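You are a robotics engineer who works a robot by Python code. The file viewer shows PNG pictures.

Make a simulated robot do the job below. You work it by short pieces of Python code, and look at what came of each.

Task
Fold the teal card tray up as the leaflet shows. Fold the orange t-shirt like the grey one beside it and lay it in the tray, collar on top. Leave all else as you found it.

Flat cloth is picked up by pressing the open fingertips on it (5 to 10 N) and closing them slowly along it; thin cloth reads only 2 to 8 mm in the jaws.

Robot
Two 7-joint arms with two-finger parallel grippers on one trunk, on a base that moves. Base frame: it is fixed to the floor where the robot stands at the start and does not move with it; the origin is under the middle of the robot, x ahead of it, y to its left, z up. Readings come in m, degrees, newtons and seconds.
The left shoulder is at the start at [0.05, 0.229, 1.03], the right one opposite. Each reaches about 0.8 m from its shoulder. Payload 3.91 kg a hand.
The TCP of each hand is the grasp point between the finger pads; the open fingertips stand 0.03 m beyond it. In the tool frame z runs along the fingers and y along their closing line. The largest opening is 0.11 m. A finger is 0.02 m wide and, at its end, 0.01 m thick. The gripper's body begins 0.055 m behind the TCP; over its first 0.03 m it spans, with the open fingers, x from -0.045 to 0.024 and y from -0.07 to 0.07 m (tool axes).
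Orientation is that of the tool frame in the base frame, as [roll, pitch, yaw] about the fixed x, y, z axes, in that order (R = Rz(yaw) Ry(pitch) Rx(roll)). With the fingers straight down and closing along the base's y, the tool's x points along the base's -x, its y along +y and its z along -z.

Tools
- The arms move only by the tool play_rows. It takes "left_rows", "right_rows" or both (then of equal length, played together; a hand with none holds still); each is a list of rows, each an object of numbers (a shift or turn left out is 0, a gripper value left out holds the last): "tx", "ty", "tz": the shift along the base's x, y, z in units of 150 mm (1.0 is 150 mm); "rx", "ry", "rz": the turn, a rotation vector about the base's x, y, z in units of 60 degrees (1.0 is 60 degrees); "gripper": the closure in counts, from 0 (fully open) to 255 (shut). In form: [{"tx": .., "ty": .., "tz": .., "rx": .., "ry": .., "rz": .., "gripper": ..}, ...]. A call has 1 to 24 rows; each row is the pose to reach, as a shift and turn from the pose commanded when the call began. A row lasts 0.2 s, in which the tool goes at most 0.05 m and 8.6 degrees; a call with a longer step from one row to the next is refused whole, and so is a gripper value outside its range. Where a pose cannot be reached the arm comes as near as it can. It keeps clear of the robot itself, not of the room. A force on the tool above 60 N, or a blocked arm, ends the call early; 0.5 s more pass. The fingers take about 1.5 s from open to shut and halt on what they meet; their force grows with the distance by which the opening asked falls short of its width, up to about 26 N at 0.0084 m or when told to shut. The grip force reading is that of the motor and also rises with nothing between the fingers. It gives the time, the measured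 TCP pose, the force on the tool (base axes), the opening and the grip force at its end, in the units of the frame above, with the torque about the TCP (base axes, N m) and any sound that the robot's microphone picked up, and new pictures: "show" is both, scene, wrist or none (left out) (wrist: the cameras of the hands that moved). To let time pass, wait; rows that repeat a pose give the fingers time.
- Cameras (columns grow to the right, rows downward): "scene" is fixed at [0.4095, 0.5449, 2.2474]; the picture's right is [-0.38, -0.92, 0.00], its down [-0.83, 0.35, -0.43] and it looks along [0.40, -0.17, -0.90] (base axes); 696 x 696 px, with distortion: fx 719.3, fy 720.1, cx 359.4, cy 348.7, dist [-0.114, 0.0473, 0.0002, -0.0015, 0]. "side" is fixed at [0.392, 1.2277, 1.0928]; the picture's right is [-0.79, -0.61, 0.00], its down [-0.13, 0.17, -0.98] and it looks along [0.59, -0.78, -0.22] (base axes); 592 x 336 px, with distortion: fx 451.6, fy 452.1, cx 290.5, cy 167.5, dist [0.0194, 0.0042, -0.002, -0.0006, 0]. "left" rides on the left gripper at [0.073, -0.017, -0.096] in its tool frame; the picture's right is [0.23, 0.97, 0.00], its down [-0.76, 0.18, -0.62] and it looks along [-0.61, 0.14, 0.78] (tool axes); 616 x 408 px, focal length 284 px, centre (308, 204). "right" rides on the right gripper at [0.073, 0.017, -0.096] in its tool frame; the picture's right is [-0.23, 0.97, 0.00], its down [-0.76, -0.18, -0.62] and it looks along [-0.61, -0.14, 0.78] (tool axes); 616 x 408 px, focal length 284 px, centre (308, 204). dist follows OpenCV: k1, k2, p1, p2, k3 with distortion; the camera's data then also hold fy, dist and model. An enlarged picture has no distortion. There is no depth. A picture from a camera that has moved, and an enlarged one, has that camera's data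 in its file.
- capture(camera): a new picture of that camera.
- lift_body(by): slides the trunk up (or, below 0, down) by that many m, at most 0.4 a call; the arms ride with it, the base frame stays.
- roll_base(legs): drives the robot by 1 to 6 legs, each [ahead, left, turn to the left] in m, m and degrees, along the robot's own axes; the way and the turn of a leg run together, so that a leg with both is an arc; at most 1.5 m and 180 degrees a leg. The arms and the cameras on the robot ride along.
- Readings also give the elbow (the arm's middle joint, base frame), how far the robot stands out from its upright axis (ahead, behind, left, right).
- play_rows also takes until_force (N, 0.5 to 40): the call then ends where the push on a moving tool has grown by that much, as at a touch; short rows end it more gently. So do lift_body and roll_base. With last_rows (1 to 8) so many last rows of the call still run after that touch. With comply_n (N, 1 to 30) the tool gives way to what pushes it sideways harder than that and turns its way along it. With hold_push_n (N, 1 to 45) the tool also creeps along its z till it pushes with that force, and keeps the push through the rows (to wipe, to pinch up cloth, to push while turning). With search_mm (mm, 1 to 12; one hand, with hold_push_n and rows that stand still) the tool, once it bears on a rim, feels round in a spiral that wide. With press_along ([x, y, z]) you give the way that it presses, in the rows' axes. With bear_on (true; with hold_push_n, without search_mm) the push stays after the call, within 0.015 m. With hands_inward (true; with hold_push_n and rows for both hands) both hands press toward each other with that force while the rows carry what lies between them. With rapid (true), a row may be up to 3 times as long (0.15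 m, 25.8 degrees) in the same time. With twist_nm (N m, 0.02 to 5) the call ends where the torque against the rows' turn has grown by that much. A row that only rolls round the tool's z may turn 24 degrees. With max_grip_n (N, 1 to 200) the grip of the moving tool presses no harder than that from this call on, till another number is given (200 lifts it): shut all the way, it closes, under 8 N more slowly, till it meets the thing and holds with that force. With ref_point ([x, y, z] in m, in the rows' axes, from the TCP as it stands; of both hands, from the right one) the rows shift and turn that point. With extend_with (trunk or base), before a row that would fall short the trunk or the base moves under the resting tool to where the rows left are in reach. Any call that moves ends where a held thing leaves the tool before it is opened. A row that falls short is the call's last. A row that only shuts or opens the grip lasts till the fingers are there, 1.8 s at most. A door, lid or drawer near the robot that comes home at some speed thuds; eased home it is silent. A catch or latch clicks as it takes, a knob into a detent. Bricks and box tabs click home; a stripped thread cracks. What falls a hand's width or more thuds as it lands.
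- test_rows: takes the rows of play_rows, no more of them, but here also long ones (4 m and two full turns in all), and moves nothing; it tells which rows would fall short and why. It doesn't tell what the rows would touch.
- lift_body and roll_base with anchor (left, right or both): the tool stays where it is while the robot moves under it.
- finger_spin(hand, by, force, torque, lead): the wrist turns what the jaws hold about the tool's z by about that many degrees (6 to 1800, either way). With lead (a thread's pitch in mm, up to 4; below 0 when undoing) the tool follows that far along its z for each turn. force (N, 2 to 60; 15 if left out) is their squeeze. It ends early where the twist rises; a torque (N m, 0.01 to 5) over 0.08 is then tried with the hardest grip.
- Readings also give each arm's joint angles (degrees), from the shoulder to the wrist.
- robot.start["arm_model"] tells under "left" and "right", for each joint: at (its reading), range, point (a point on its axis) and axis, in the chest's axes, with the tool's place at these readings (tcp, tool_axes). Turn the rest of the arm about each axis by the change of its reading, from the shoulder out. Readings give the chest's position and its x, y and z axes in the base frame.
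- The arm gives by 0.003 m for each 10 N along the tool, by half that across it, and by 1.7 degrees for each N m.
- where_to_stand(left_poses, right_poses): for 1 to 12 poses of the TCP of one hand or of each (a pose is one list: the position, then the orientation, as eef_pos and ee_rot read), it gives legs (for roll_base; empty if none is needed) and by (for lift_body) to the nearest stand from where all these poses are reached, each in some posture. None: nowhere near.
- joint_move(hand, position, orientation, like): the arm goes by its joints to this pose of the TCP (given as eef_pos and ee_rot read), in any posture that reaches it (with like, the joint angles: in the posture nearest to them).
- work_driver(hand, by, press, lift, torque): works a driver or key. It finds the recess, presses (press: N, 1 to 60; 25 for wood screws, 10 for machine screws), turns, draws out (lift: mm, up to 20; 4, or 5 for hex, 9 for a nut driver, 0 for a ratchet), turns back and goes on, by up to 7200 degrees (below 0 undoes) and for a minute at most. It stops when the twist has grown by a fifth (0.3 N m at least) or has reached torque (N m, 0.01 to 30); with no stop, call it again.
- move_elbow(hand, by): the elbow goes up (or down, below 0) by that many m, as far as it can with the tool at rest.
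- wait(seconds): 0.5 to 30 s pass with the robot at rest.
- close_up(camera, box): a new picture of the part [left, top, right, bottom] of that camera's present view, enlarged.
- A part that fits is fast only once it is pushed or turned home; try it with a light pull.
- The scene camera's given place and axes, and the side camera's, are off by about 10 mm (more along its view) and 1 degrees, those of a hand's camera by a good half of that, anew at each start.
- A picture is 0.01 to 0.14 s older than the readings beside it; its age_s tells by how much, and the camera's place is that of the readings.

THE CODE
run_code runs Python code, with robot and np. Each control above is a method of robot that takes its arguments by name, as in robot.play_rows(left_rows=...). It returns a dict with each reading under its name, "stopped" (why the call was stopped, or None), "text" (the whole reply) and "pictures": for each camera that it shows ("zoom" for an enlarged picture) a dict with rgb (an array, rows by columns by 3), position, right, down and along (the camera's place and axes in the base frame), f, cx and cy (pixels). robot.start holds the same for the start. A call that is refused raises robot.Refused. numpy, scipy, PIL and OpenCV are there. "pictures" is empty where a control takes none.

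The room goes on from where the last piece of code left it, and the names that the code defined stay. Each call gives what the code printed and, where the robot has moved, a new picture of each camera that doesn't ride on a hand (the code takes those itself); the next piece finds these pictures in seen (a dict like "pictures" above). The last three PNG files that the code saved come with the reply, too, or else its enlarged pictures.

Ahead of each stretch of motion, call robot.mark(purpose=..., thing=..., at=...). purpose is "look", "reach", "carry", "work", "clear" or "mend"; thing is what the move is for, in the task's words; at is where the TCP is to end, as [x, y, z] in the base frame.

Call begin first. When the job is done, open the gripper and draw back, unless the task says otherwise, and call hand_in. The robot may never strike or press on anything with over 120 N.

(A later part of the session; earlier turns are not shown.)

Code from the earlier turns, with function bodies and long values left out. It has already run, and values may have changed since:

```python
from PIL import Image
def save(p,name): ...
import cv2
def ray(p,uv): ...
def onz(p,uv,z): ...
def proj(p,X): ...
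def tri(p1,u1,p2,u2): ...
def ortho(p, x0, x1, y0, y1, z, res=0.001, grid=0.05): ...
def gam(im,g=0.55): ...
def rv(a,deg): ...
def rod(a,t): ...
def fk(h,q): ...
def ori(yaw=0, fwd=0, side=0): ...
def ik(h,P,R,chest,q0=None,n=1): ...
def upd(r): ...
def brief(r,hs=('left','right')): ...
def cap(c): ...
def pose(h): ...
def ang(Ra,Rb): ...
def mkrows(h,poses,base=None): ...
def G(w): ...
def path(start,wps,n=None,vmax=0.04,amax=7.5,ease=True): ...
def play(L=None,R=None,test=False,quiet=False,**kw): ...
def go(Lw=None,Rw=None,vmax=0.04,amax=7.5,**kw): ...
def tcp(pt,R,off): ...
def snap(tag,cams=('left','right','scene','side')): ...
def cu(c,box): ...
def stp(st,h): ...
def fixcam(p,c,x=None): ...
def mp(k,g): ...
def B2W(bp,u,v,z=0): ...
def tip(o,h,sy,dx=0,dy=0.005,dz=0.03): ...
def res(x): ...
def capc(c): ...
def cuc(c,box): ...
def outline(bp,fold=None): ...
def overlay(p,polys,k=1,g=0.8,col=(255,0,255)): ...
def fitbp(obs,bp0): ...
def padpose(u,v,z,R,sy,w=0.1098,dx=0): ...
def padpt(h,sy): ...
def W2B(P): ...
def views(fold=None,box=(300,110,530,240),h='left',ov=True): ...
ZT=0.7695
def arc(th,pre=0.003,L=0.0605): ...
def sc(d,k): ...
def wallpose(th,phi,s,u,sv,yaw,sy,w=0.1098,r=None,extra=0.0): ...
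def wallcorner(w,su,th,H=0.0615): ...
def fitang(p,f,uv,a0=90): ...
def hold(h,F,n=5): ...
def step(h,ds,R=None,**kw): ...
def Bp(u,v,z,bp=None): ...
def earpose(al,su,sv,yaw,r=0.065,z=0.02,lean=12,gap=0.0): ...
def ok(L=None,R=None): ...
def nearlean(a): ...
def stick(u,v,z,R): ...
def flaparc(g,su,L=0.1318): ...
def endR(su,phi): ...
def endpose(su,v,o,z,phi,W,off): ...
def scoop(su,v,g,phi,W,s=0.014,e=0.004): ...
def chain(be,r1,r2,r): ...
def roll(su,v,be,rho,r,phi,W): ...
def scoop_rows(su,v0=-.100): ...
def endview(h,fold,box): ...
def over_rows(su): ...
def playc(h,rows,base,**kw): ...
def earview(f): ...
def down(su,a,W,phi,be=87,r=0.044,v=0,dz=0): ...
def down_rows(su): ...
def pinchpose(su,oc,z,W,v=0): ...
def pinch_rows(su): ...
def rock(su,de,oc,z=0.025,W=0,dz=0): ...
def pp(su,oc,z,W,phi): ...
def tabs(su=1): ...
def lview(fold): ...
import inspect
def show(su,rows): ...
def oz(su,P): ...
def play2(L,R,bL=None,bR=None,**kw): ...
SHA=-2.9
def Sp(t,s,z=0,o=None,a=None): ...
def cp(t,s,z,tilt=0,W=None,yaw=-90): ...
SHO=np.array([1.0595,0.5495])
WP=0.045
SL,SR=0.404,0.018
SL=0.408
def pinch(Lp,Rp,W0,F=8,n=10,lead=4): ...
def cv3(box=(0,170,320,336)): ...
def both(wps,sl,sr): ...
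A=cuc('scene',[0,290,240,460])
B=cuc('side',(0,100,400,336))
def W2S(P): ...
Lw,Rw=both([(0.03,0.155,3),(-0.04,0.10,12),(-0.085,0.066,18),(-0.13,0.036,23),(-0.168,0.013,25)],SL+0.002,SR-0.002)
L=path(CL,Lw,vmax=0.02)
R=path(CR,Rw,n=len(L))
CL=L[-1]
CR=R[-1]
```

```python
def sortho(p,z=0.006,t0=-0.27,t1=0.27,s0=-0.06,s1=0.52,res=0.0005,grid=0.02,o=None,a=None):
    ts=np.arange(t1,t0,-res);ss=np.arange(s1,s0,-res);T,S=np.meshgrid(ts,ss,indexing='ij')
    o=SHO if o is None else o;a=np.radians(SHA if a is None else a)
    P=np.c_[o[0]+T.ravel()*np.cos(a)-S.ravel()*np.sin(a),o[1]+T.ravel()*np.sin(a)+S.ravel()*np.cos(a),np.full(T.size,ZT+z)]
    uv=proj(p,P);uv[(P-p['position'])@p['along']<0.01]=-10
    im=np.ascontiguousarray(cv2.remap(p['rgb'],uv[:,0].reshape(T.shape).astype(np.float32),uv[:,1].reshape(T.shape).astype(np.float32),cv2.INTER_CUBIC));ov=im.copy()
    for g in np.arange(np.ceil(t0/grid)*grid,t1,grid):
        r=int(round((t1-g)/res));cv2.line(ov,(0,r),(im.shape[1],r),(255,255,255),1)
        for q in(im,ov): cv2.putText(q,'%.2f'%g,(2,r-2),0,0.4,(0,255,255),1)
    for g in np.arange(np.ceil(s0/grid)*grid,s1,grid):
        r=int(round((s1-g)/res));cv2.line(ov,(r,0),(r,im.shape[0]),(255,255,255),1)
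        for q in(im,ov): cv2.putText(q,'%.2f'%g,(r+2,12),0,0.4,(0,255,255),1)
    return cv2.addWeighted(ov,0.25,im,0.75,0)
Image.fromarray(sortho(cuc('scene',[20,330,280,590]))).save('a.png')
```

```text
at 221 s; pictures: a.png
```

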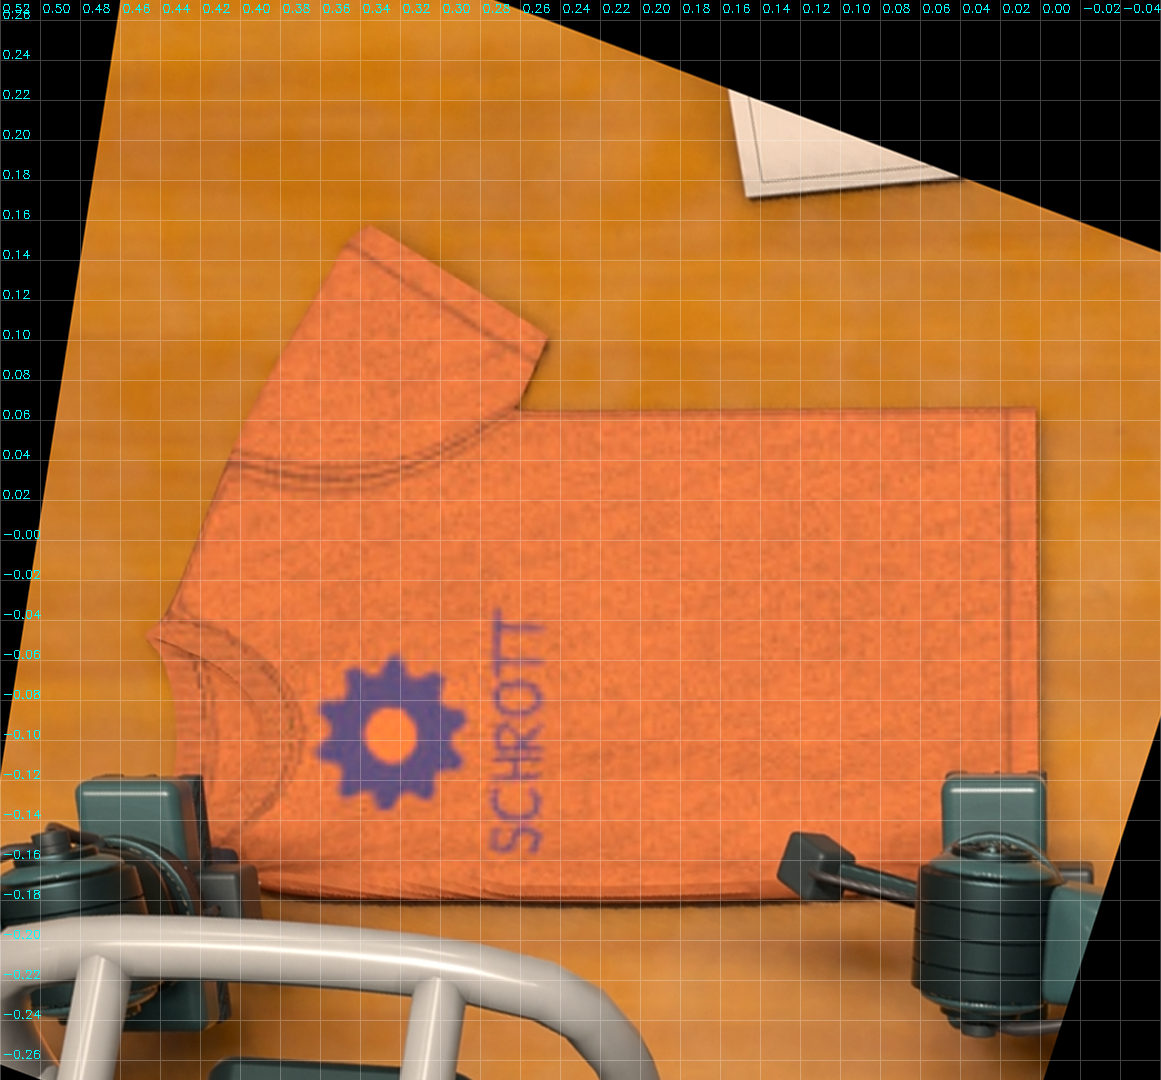

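```python
T2=-0.005
def relpath(s,s2):
    a=[cp(-0.168,s,0.015,25,0.018),cp(-0.170,s,0.019,25,0.028)]
    return a,[cp(-0.180,s,0.045,22,0.036),cp(-0.15,s,0.07,14,WP),cp(-0.06,s2,0.065,4,WP),cp(T2,s2,0.035,0,WP),cp(T2,s2,0.014,0,WP)]
a,Lw=relpath(SL+0.002,SL);b,Rw=relpath(SR-0.002,SR+0.001)
L=path(a[-1],Lw,vmax=0.03);R=path(b[-1],Rw,n=len(L));L=a+L;R=b+R;print(len(L));ok(L,R)
robot.mark(purpose='reach',thing='orange t-shirt: far fold line at shoulder and hem',at=[float(x) for x in L[-1][0]])
r=play2(L,R,CL,CR);CL=L[-1];CR=R[-1]
Image.fromarray(sortho(cuc('scene',[20,330,280,590]))).save('a.png')
Image.fromarray(overlay(cuc('side',(0,170,400,336)),[],2,g=0.9)).save('b.png')
Image.fromarray(overlay(capc('left'),[],2,g=0.9)).save('c.png')
```

```text
12
t 223.6 stopped: None
  left [1.0734, 0.9574, 0.8077] [-179.9, -0.3, 87.0] F [-0.1, -0.5, 1.1] T [0.03, 0.01, 0.0] w 0.0452 0.2 q [74.2, 35.0, -88.9, 75.3, 79.3, -79.4, -49.0]
  right [1.0555, 0.5688, 0.8093] [-179.6, 0.2, 87.2] F [0.2, 0.2, 0.3] T [0.03, -0.02, -0.01] w 0.0452 0.0 q [71.1, 30.0, -83.5, 74.0, -104.8, 83.1, -46.1]
  > left joints allow a turn about the tool's z of: [120.0, -220.0]
  > right joints allow a turn about the tool's z of: [220.0, -120.0]
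  > stops so far: 2, the hardest at 87 N
at 224 s; pictures: scene, side, a.png, b.png, c.png
```

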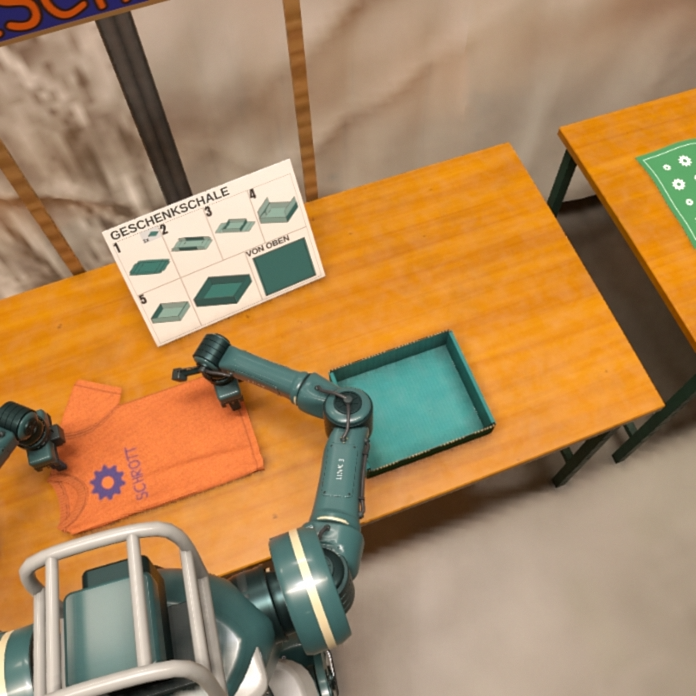

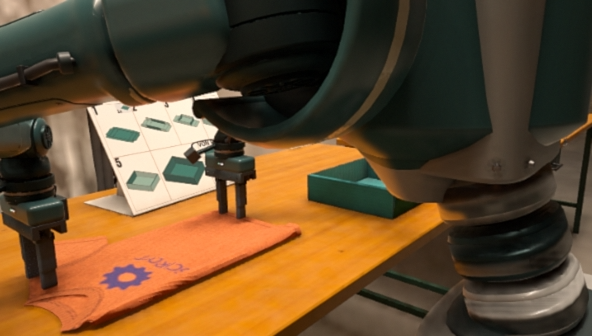

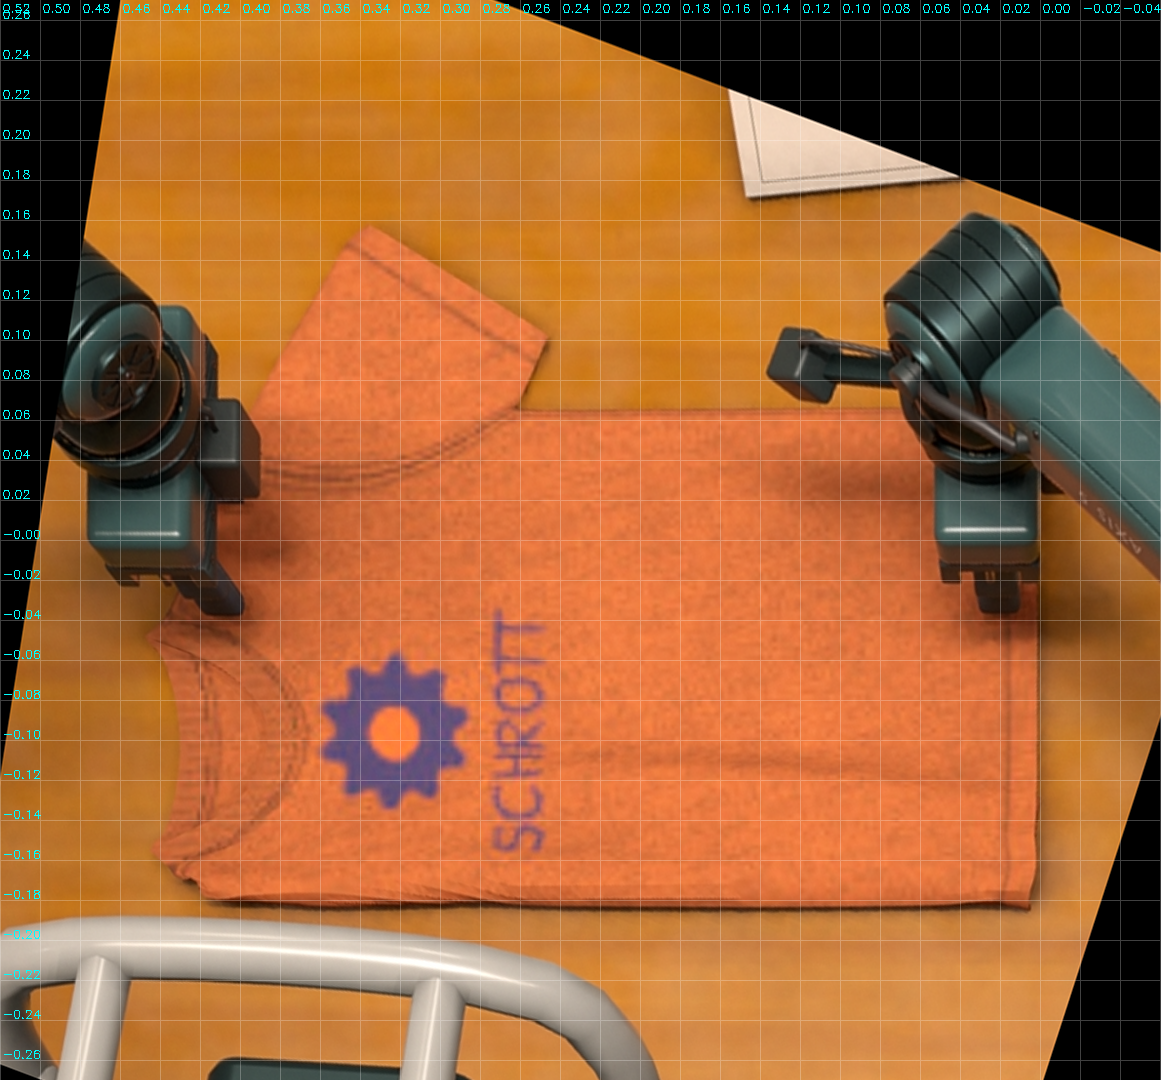

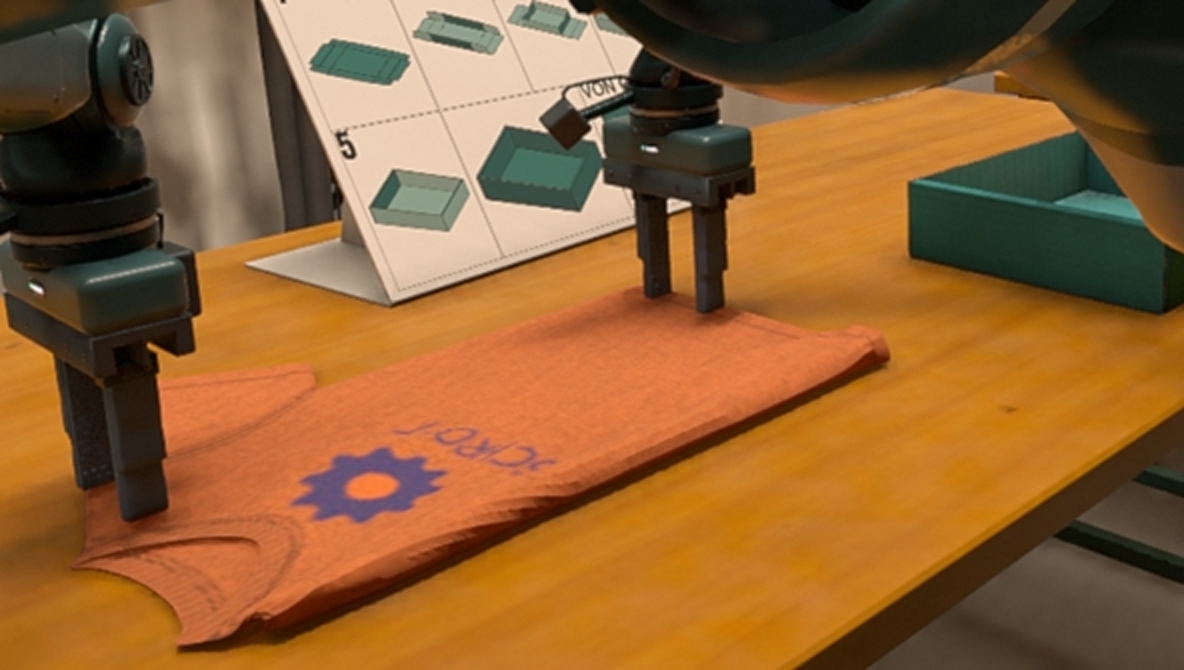

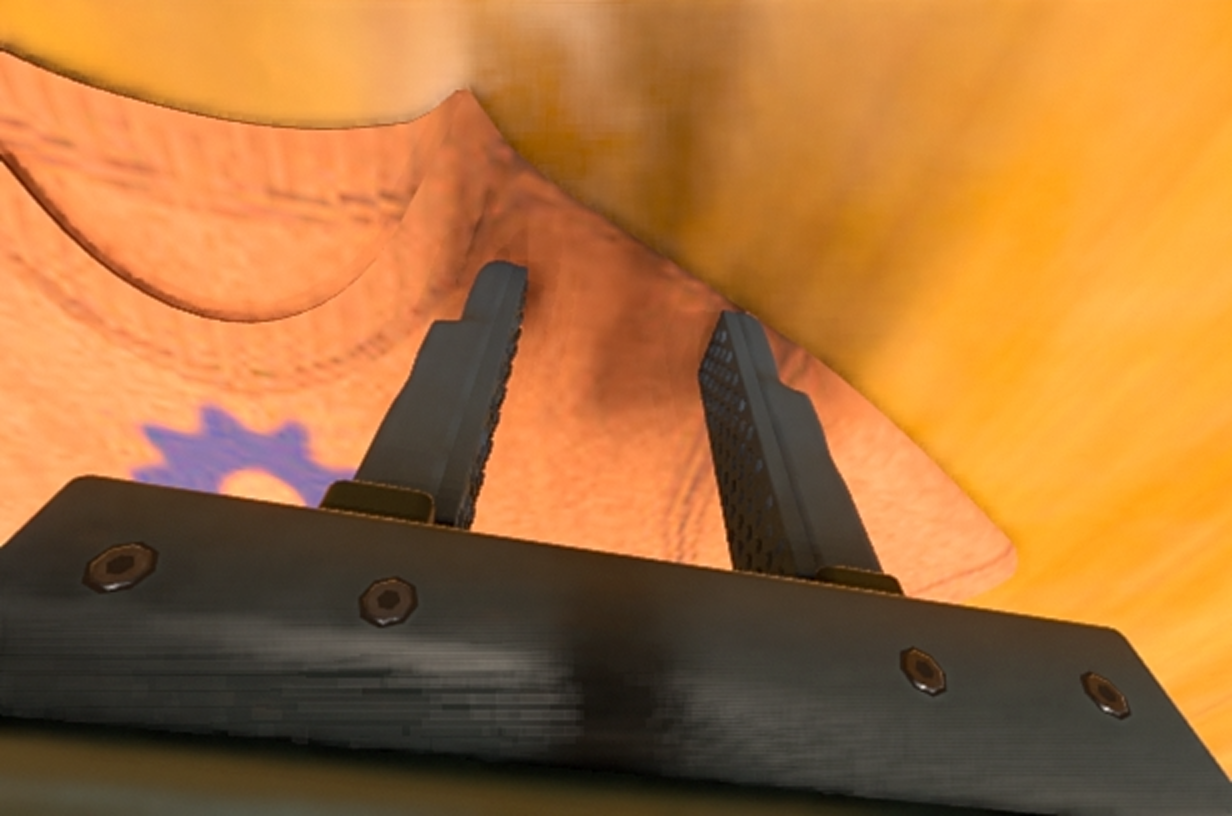

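```python
SL2,SR2=0.404,0.019
L=[cp(T2,SL2,0.006,0,WP),cp(T2,SL2,0.0015,0,WP)];R=[cp(T2,SR2,0.006,0,WP),cp(T2,SR2,0.0015,0,WP)]
robot.mark(purpose='reach',thing='orange t-shirt: pinch the far fold line',at=[float(x) for x in L[-1][0]])
r=play(L,R)
def pinch_shift(dv,W0,F=8,n=9,hands=('left','right')):
    rows=[dict(gripper=float(round(G(W0))))]*3
    for k in range(1,2*n+1):
        w=W0*(1-np.ceil(k/2)/n);f=min(1,(k/(2*n))*W0/(W0-0.005));d=np.array(dv)*f/0.15
        rows.append(dict(tx=float(d[0]),ty=float(d[1]),tz=0.,gripper=float(round(G(w)))))
    rows+=[rows[-1]]*2
    r=upd(robot.play_rows(**{h+'_rows':rows for h in hands},hold_push_n=F));brief(r);return r
et=rv([0,0,1],SHA)@np.array([1.,0,0]);es=rv([0,0,1],SHA)@np.array([0,1.,0])
r=pinch_shift(-0.019*et,WP)
print(W2S(pose('left')[0]),W2S(pose('right')[0]))
Image.fromarray(sortho(cuc('scene',[20,330,280,590]))).save('a.png')
Image.fromarray(overlay(cuc('side',(0,170,400,336)),[],2,g=0.9)).save('b.png')
Image.fromarray(overlay(capc('left'),[],2,g=0.9)).save('c.png')
```

```text
t 224.4 stopped: None
  left [1.0762, 0.954, 0.8023] [-179.7, 0.3, 86.9] F [-1.1, -0.2, 2.5] T [0.01, 0.01, -0.02] w 0.0452 0.1 q [73.5, 34.1, -88.7, 73.8, 79.4, -78.7, -49.5]
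  right [1.0555, 0.57, 0.8026] [179.8, 0.0, 87.1] F [-0.7, 0.7, 1.6] T [-0.03, 0.01, -0.02] w 0.0452 0.1 q [70.5, 30.2, -83.6, 73.9, -105.4, 81.8, -46.2]
  > left joints allow a turn about the tool's z of: [120.0, -220.0]
  > right joints allow a turn about the tool's z of: [220.0, -120.0]
  > stops so far: 2, the hardest at 87 N
t 233.9 stopped: None
  left [1.0574, 0.9532, 0.8031] [-179.8, 0.4, 87.0] F [1.8, -1.9, 8.4] T [0.0, -0.07, -0.02] w 0.0057 3.6 q [72.8, 36.6, -88.6, 79.4, 78.4, -78.8, -46.4]
  right [1.0372, 0.5705, 0.8027] [179.4, 0.0, 87.1] F [2.3, -0.1, 7.6] T [-0.05, -0.06, 0.03] w 0.005 4.3 q [69.7, 32.9, -83.9, 79.9, -106.3, 81.7, -42.6]
  > left joints allow a turn about the tool's z of: [120.0, -220.0]
  > right joints allow a turn about the tool's z of: [220.0, -130.0]
  > stops so far: 2, the hardest at 87 N
[-0.0225  0.4031  0.0336] [-0.0233  0.0198  0.0332]
at 234 s; pictures: scene, side, a.png, b.png, c.png
```

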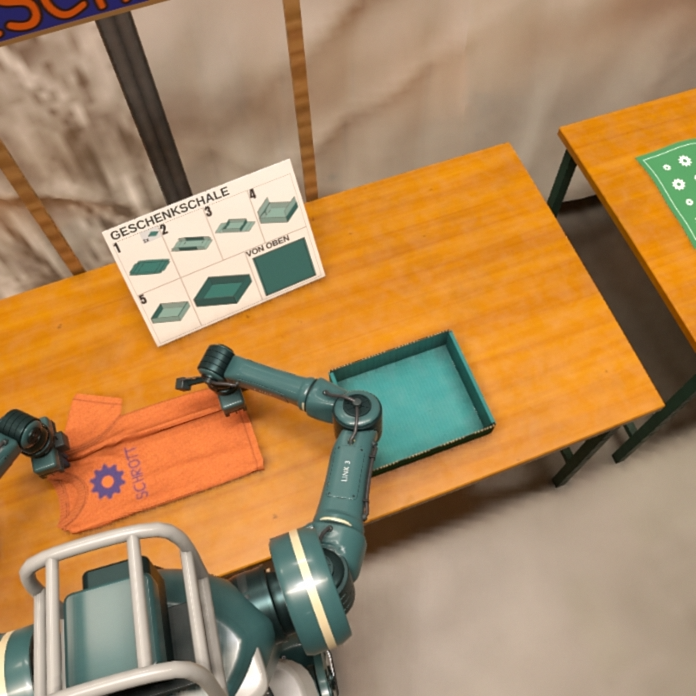

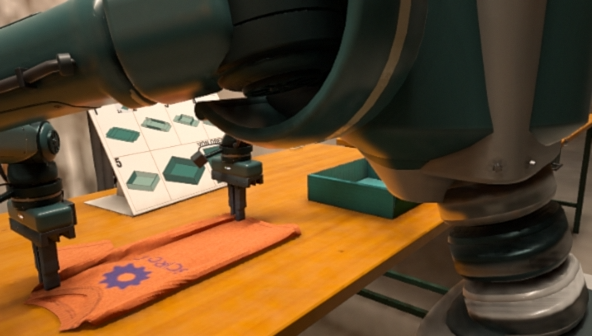

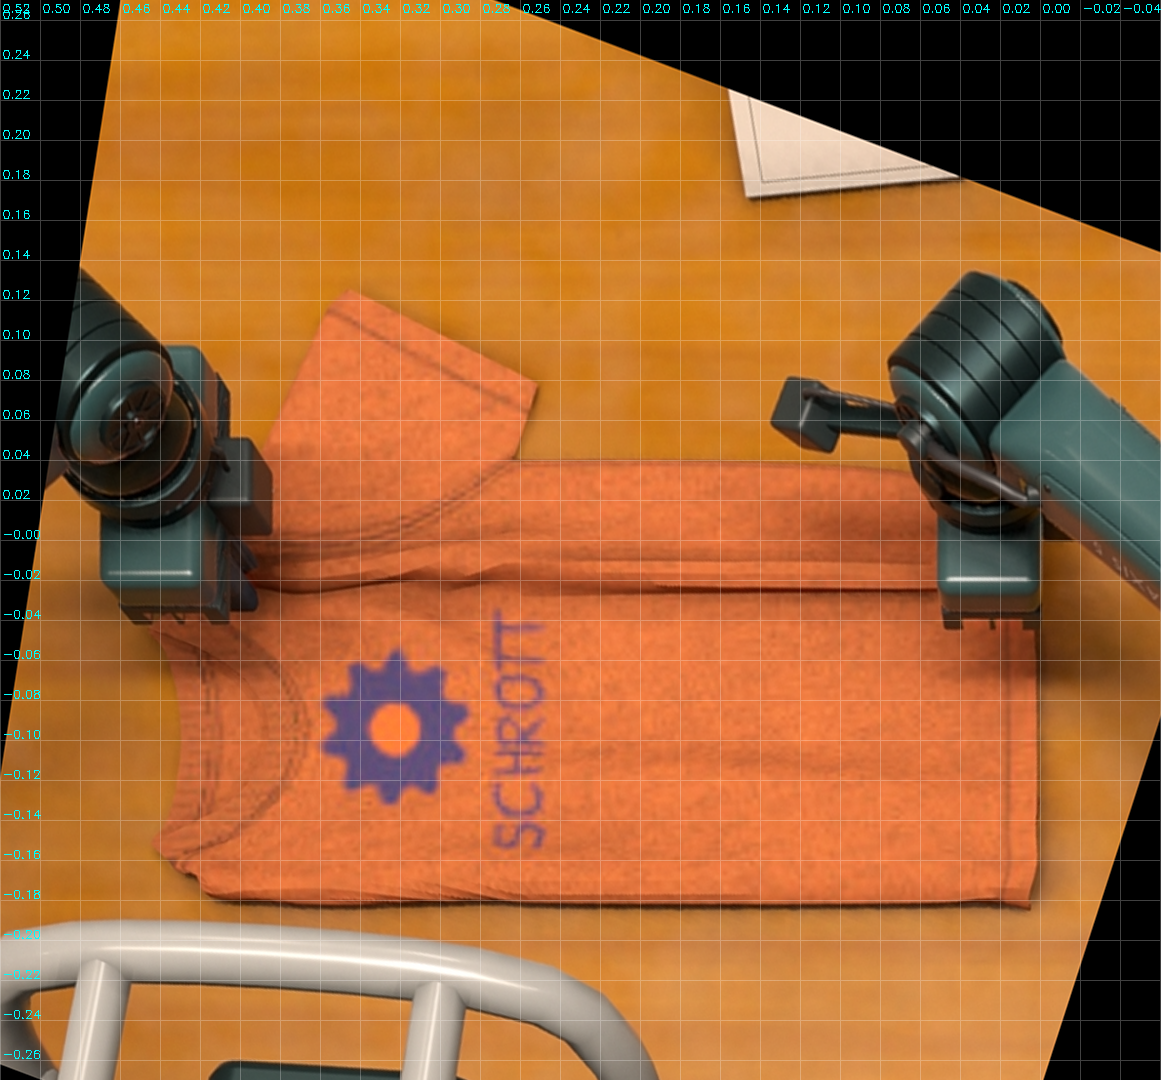

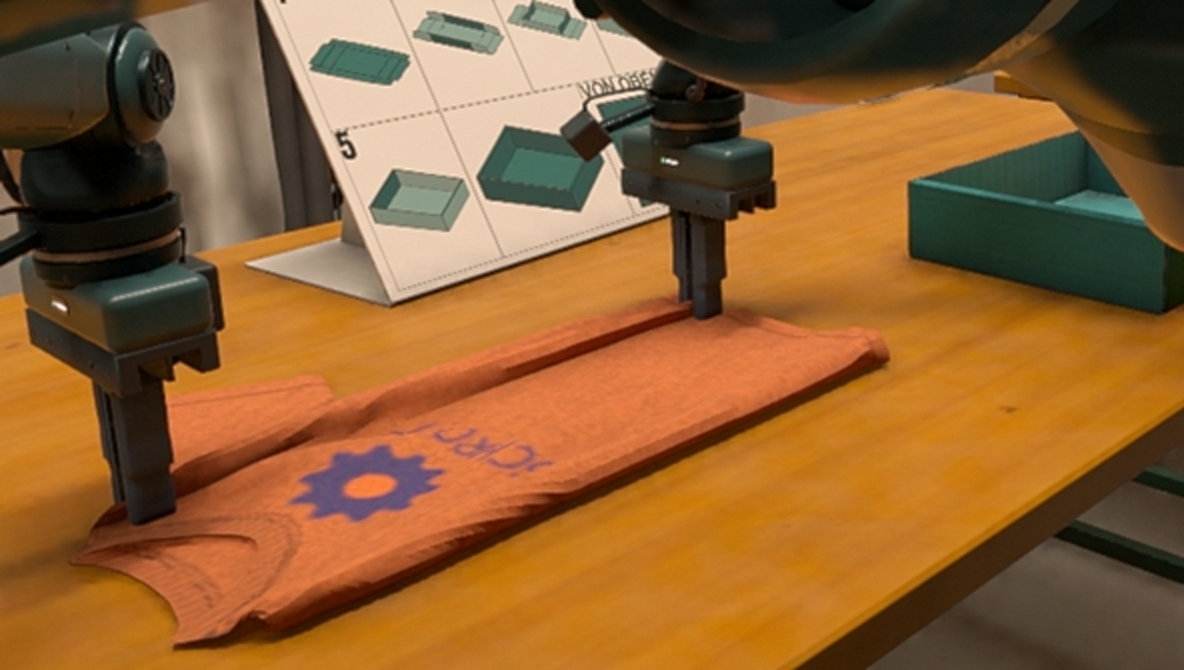

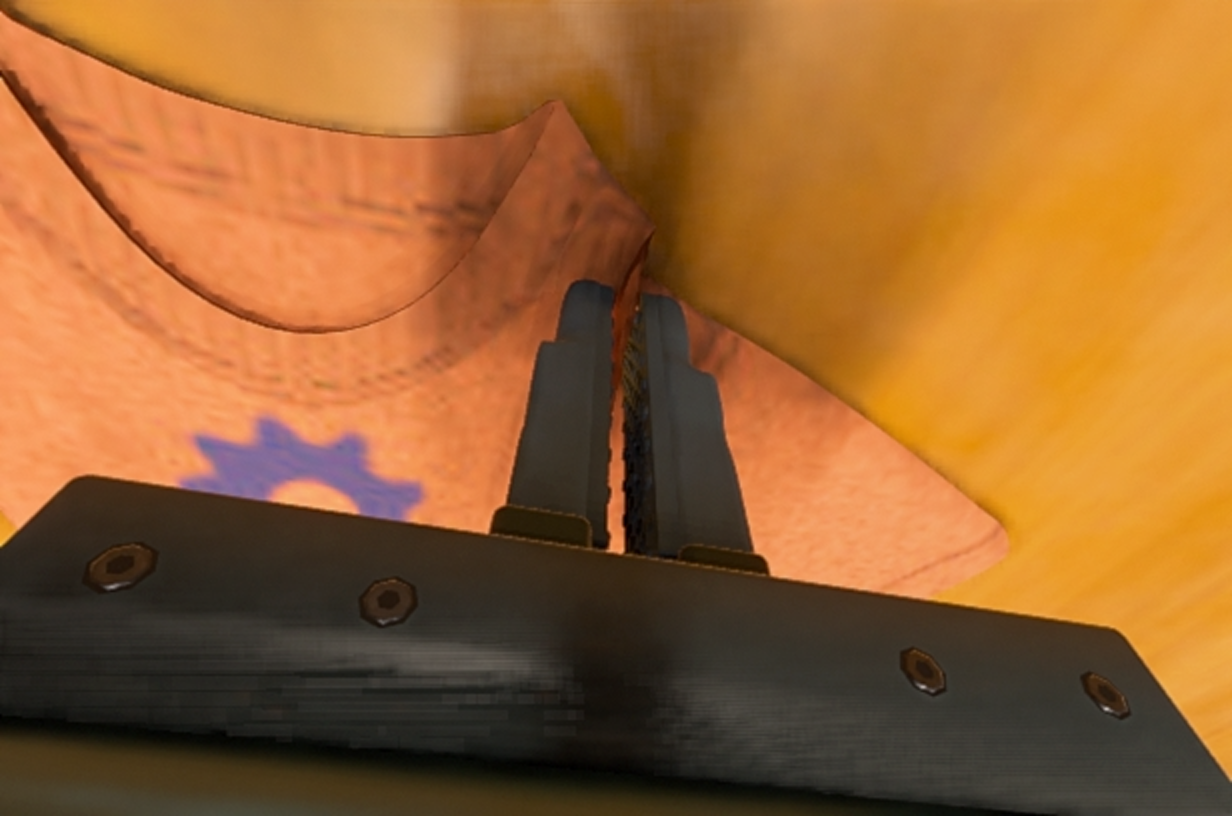

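```python
bL=(pose('left')[0]-[0,0,0.0045],pose('left')[1]);bR=(pose('right')[0]-[0,0,0.004],pose('right')[1])
Lw,Rw=both([(-0.024,0.012,0),(-0.042,0.042,0),(-0.11,0.11,0),(-0.180,0.168,0)],SL2+0.002,SR2-0.002)
L=path(bL,Lw,vmax=0.02);R=path(bR,Rw,n=len(L));print(len(L))
Lw2,Rw2=both([(-0.177,0.155,-2),(-0.135,0.105,-10),(-0.093,0.06,-17),(-0.055,0.03,-21),(-0.018,0.014,-22)],SL2+0.002,SR2-0.002)
ok(L+Lw2,R+Rw2)
robot.mark(purpose='work',thing='orange t-shirt: fold the far side under',at=[float(x) for x in L[-1][0]])
r=play2(L,R,bL,bR);CL=L[-1];CR=R[-1]
print(W2S(pose('left')[0]),W2S(pose('right')[0]))
cv3((0,100,400,336))
```

```text
14
t 237.2 stopped: None
  left [0.8987, 0.9665, 0.9677] [-179.8, -0.3, 87.3] F [0.2, -0.4, -1.1] T [-0.02, -0.03, 0.02] w 0.0033 26.0 q [87.0, 57.3, -80.2, 125.2, 92.9, -97.2, -21.8]
  right [0.8804, 0.5751, 0.9655] [-179.7, 0.1, 87.1] F [-0.3, 0.7, 0.5] T [0.05, 0.01, -0.04] w 0.005 3.1 q [81.1, 50.2, -73.6, 124.1, -89.0, 101.2, -16.7]
  > left joints allow a turn about the tool's z of: [150.0, -190.0]
  > right joints allow a turn about the tool's z of: [190.0, -150.0]
  > stops so far: 2, the hardest at 87 N
[-0.1817  0.4083  0.1982] [-0.1802  0.0165  0.196 ]
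at 239 s; pictures: scene, side, a.png, b.png, c.png
```

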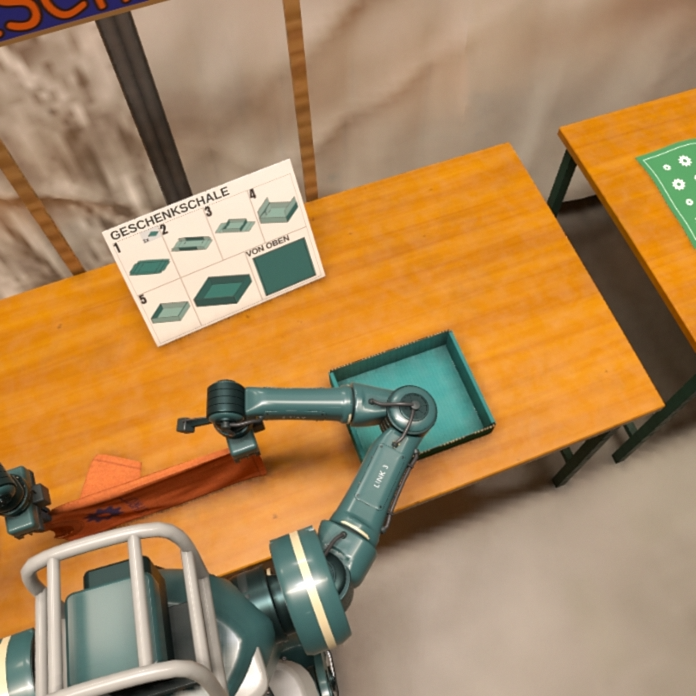

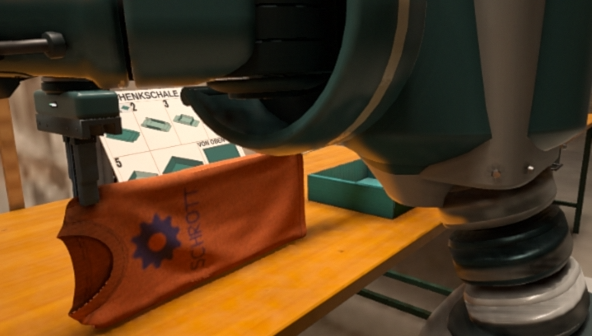

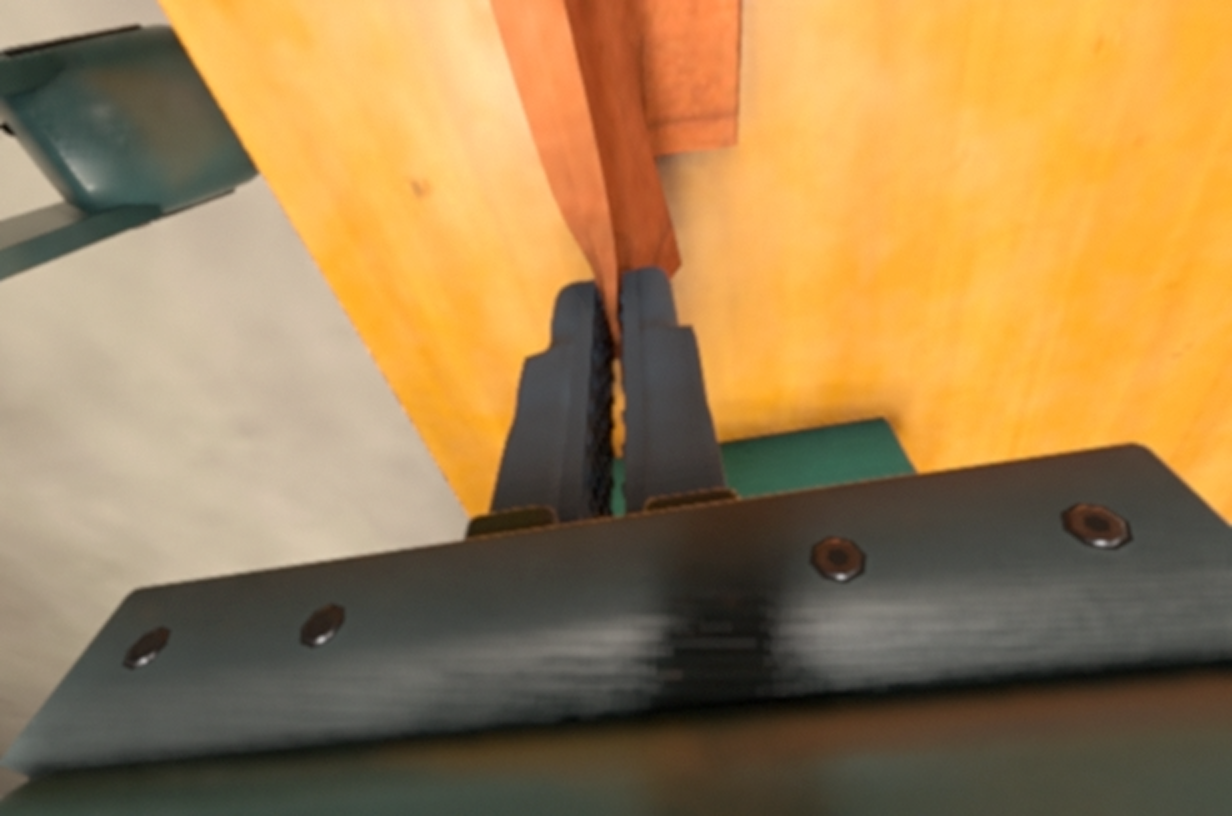

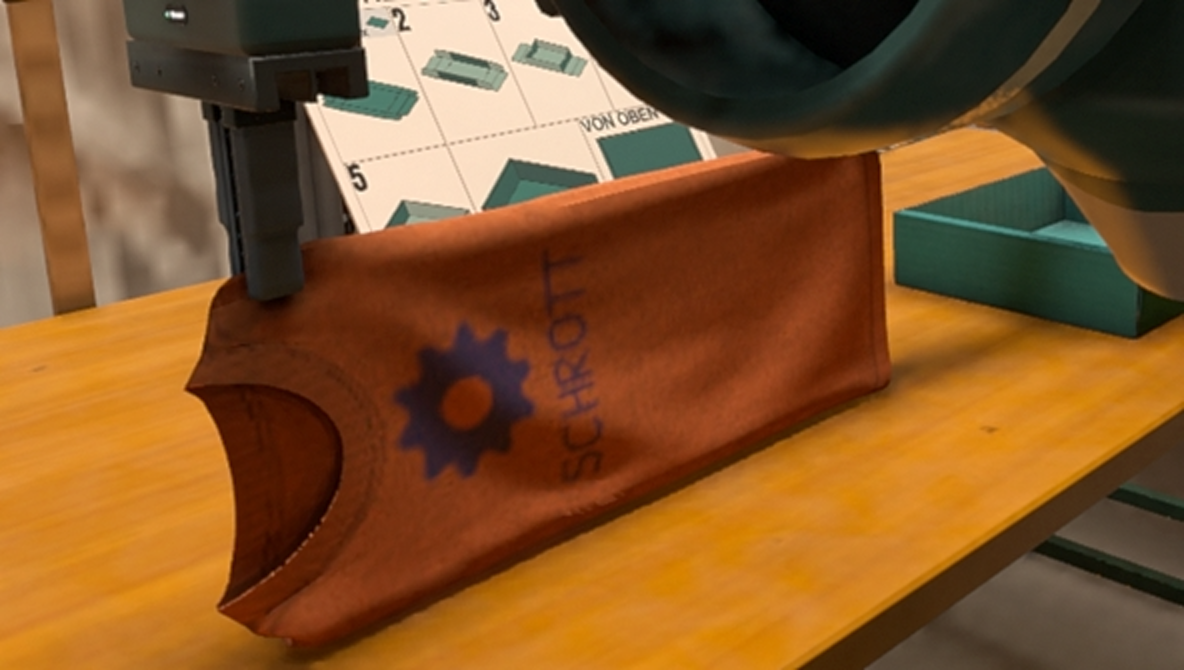

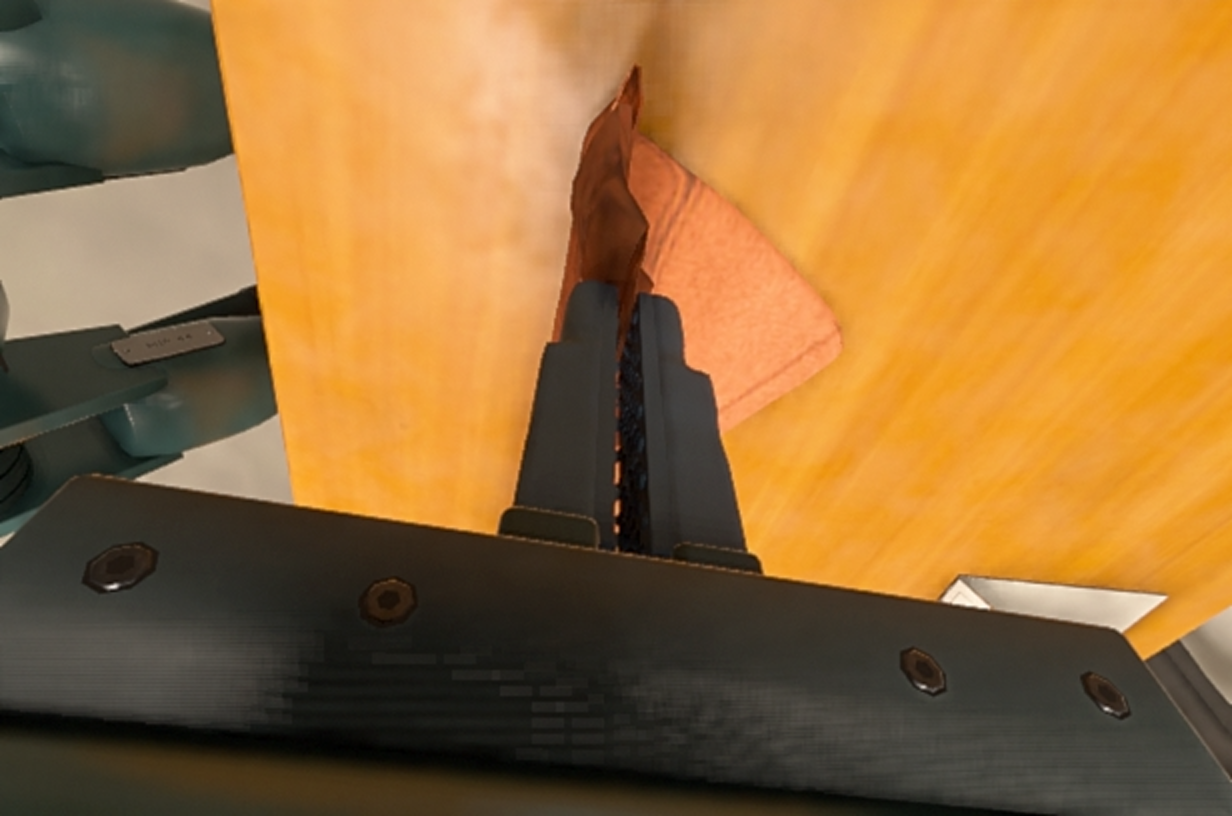

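```python
Image.fromarray(overlay(cuc('scene',[30,430,170,560]),[],1.5,g=0.7)).save('a.png')
Image.fromarray(overlay(cuc('left',(260,90,440,240)),[],2,g=0.7)).save('b.png')
pl=capc('left');print(proj(pl,[Sp(-0.16,0.33,0.02),Sp(-0.15,0.33,0.02),Sp(-0.14,0.33,0.02),Sp(-0.16,0.245,0.07)]))
print(W2S(onz(pl,[(420,168)],ZT+0.005)[0]))
```

```text
[[310.1882 157.8406]
 [319.1696 159.7641]
 [328.0719 161.6707]
 [292.2059 244.9708]]
[-0.031   0.3389  0.005 ]
at 239 s; pictures: a.png, b.png
```

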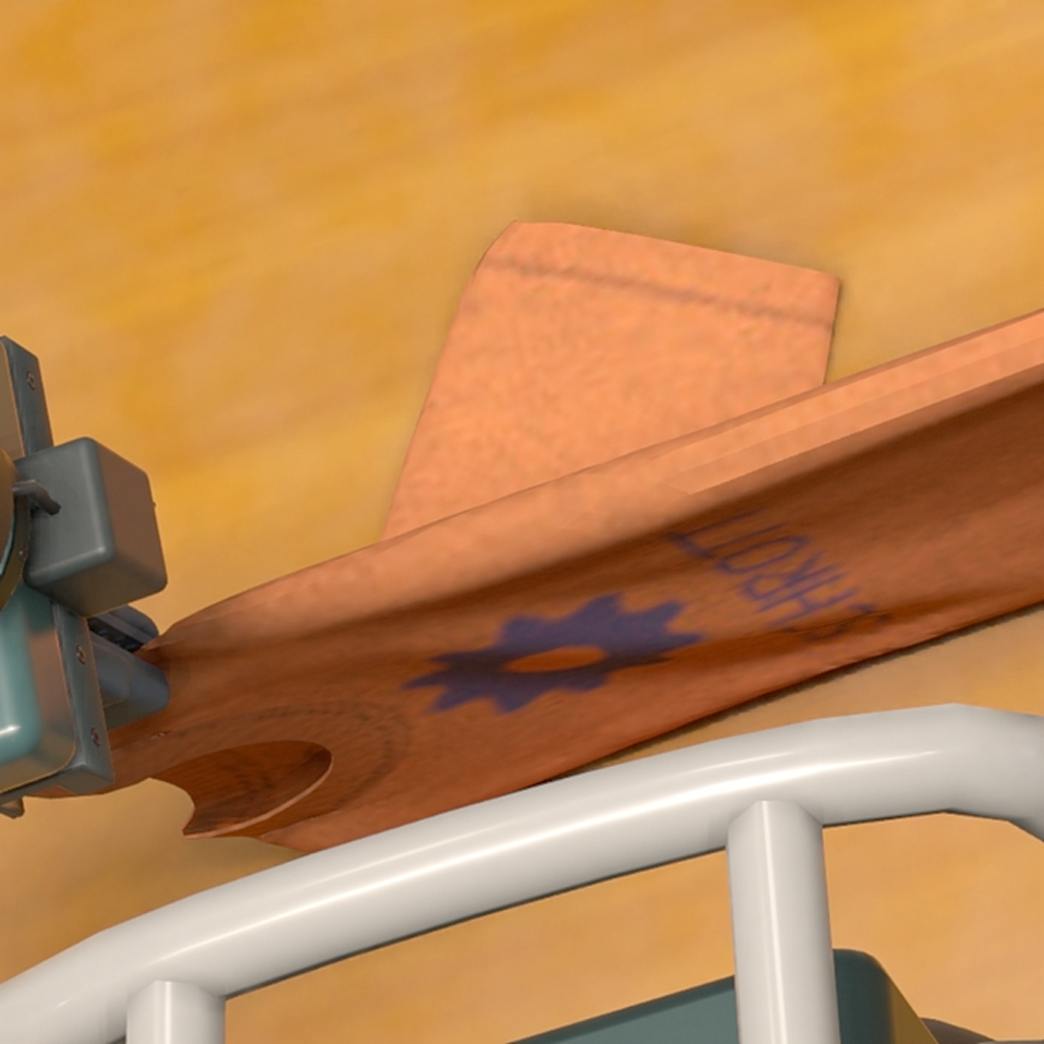

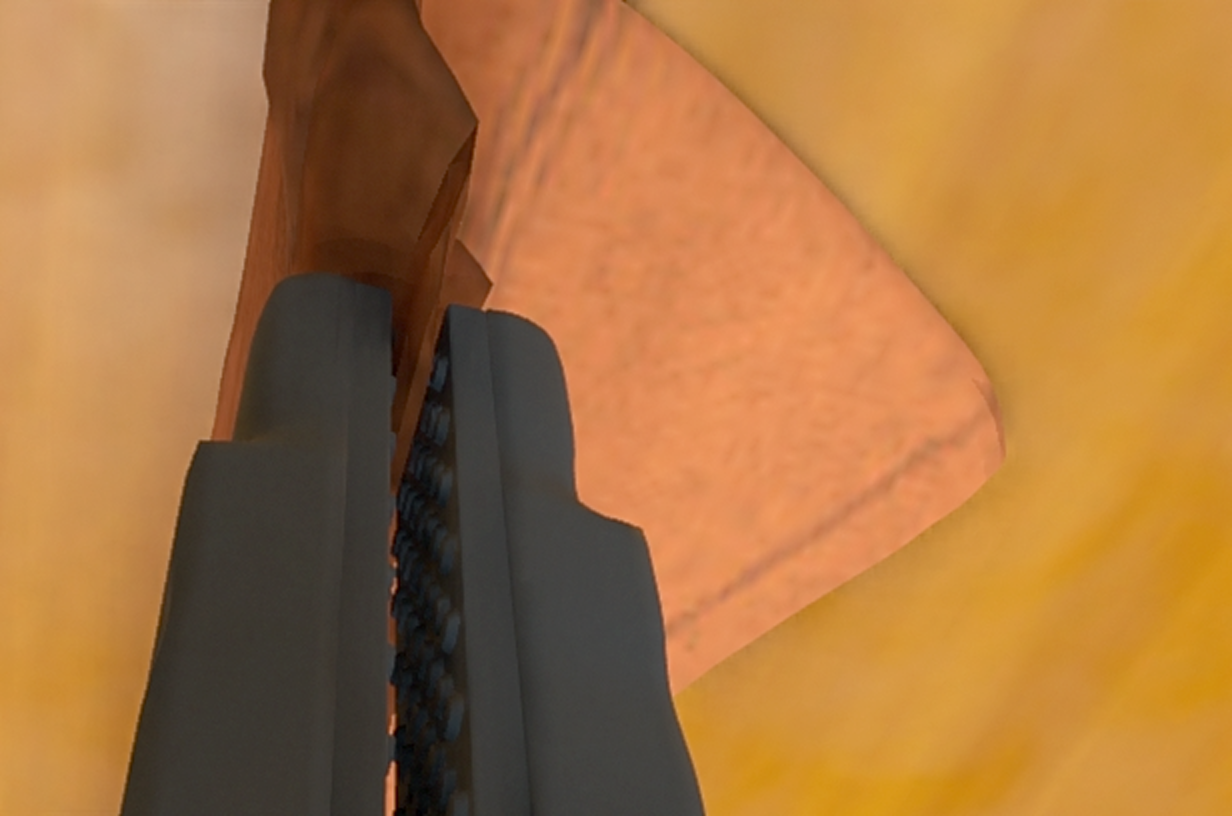

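```python
Lw2,Rw2=both([(-0.178,0.157,-2),(-0.137,0.108,-10),(-0.095,0.063,-17),(-0.056,0.032,-21),(-0.017,0.015,-22)],SL2+0.002,SR2-0.002)
L=path(CL,Lw2,vmax=0.017);R=path(CR,Rw2,n=len(L));print(len(L));ok(L,R)
robot.mark(purpose='work',thing='orange t-shirt: fold the far side under',at=[float(x) for x in L[-1][0]])
r=play2(L,R,CL,CR);CL=L[-1];CR=R[-1]
Image.fromarray(sortho(cuc('scene',[20,330,280,590]),z=0.012)).save('a.png')
Image.fromarray(overlay(cuc('side',(0,170,400,336)),[],2,g=0.9)).save('b.png')
Image.fromarray(overlay(capc('left'),[],2,g=0.9)).save('c.png')
```

```text
17
t 242.5 stopped: None
  left [1.0735, 0.9556, 0.8128] [-157.9, -0.6, 87.5] F [-0.1, -0.3, -0.1] T [0.0, -0.04, -0.02] w 0.0035 26.1 q [74.6, 20.4, -87.3, 45.4, 90.5, -98.1, -64.3]
  right [1.0539, 0.5659, 0.81] [-157.6, 0.0, 86.8] F [-0.7, 1.2, 0.2] T [0.01, 0.03, -0.04] w 0.0049 3.5 q [73.3, 16.2, -83.5, 43.1, -92.0, 99.6, -62.7]
  > left joints allow a turn about the tool's z of: [100.0, -230.0]
  > right joints allow a turn about the tool's z of: [230.0, -110.0]
  > stops so far: 2, the hardest at 87 N
at 243 s; pictures: scene, side, a.png, b.png, c.png
```

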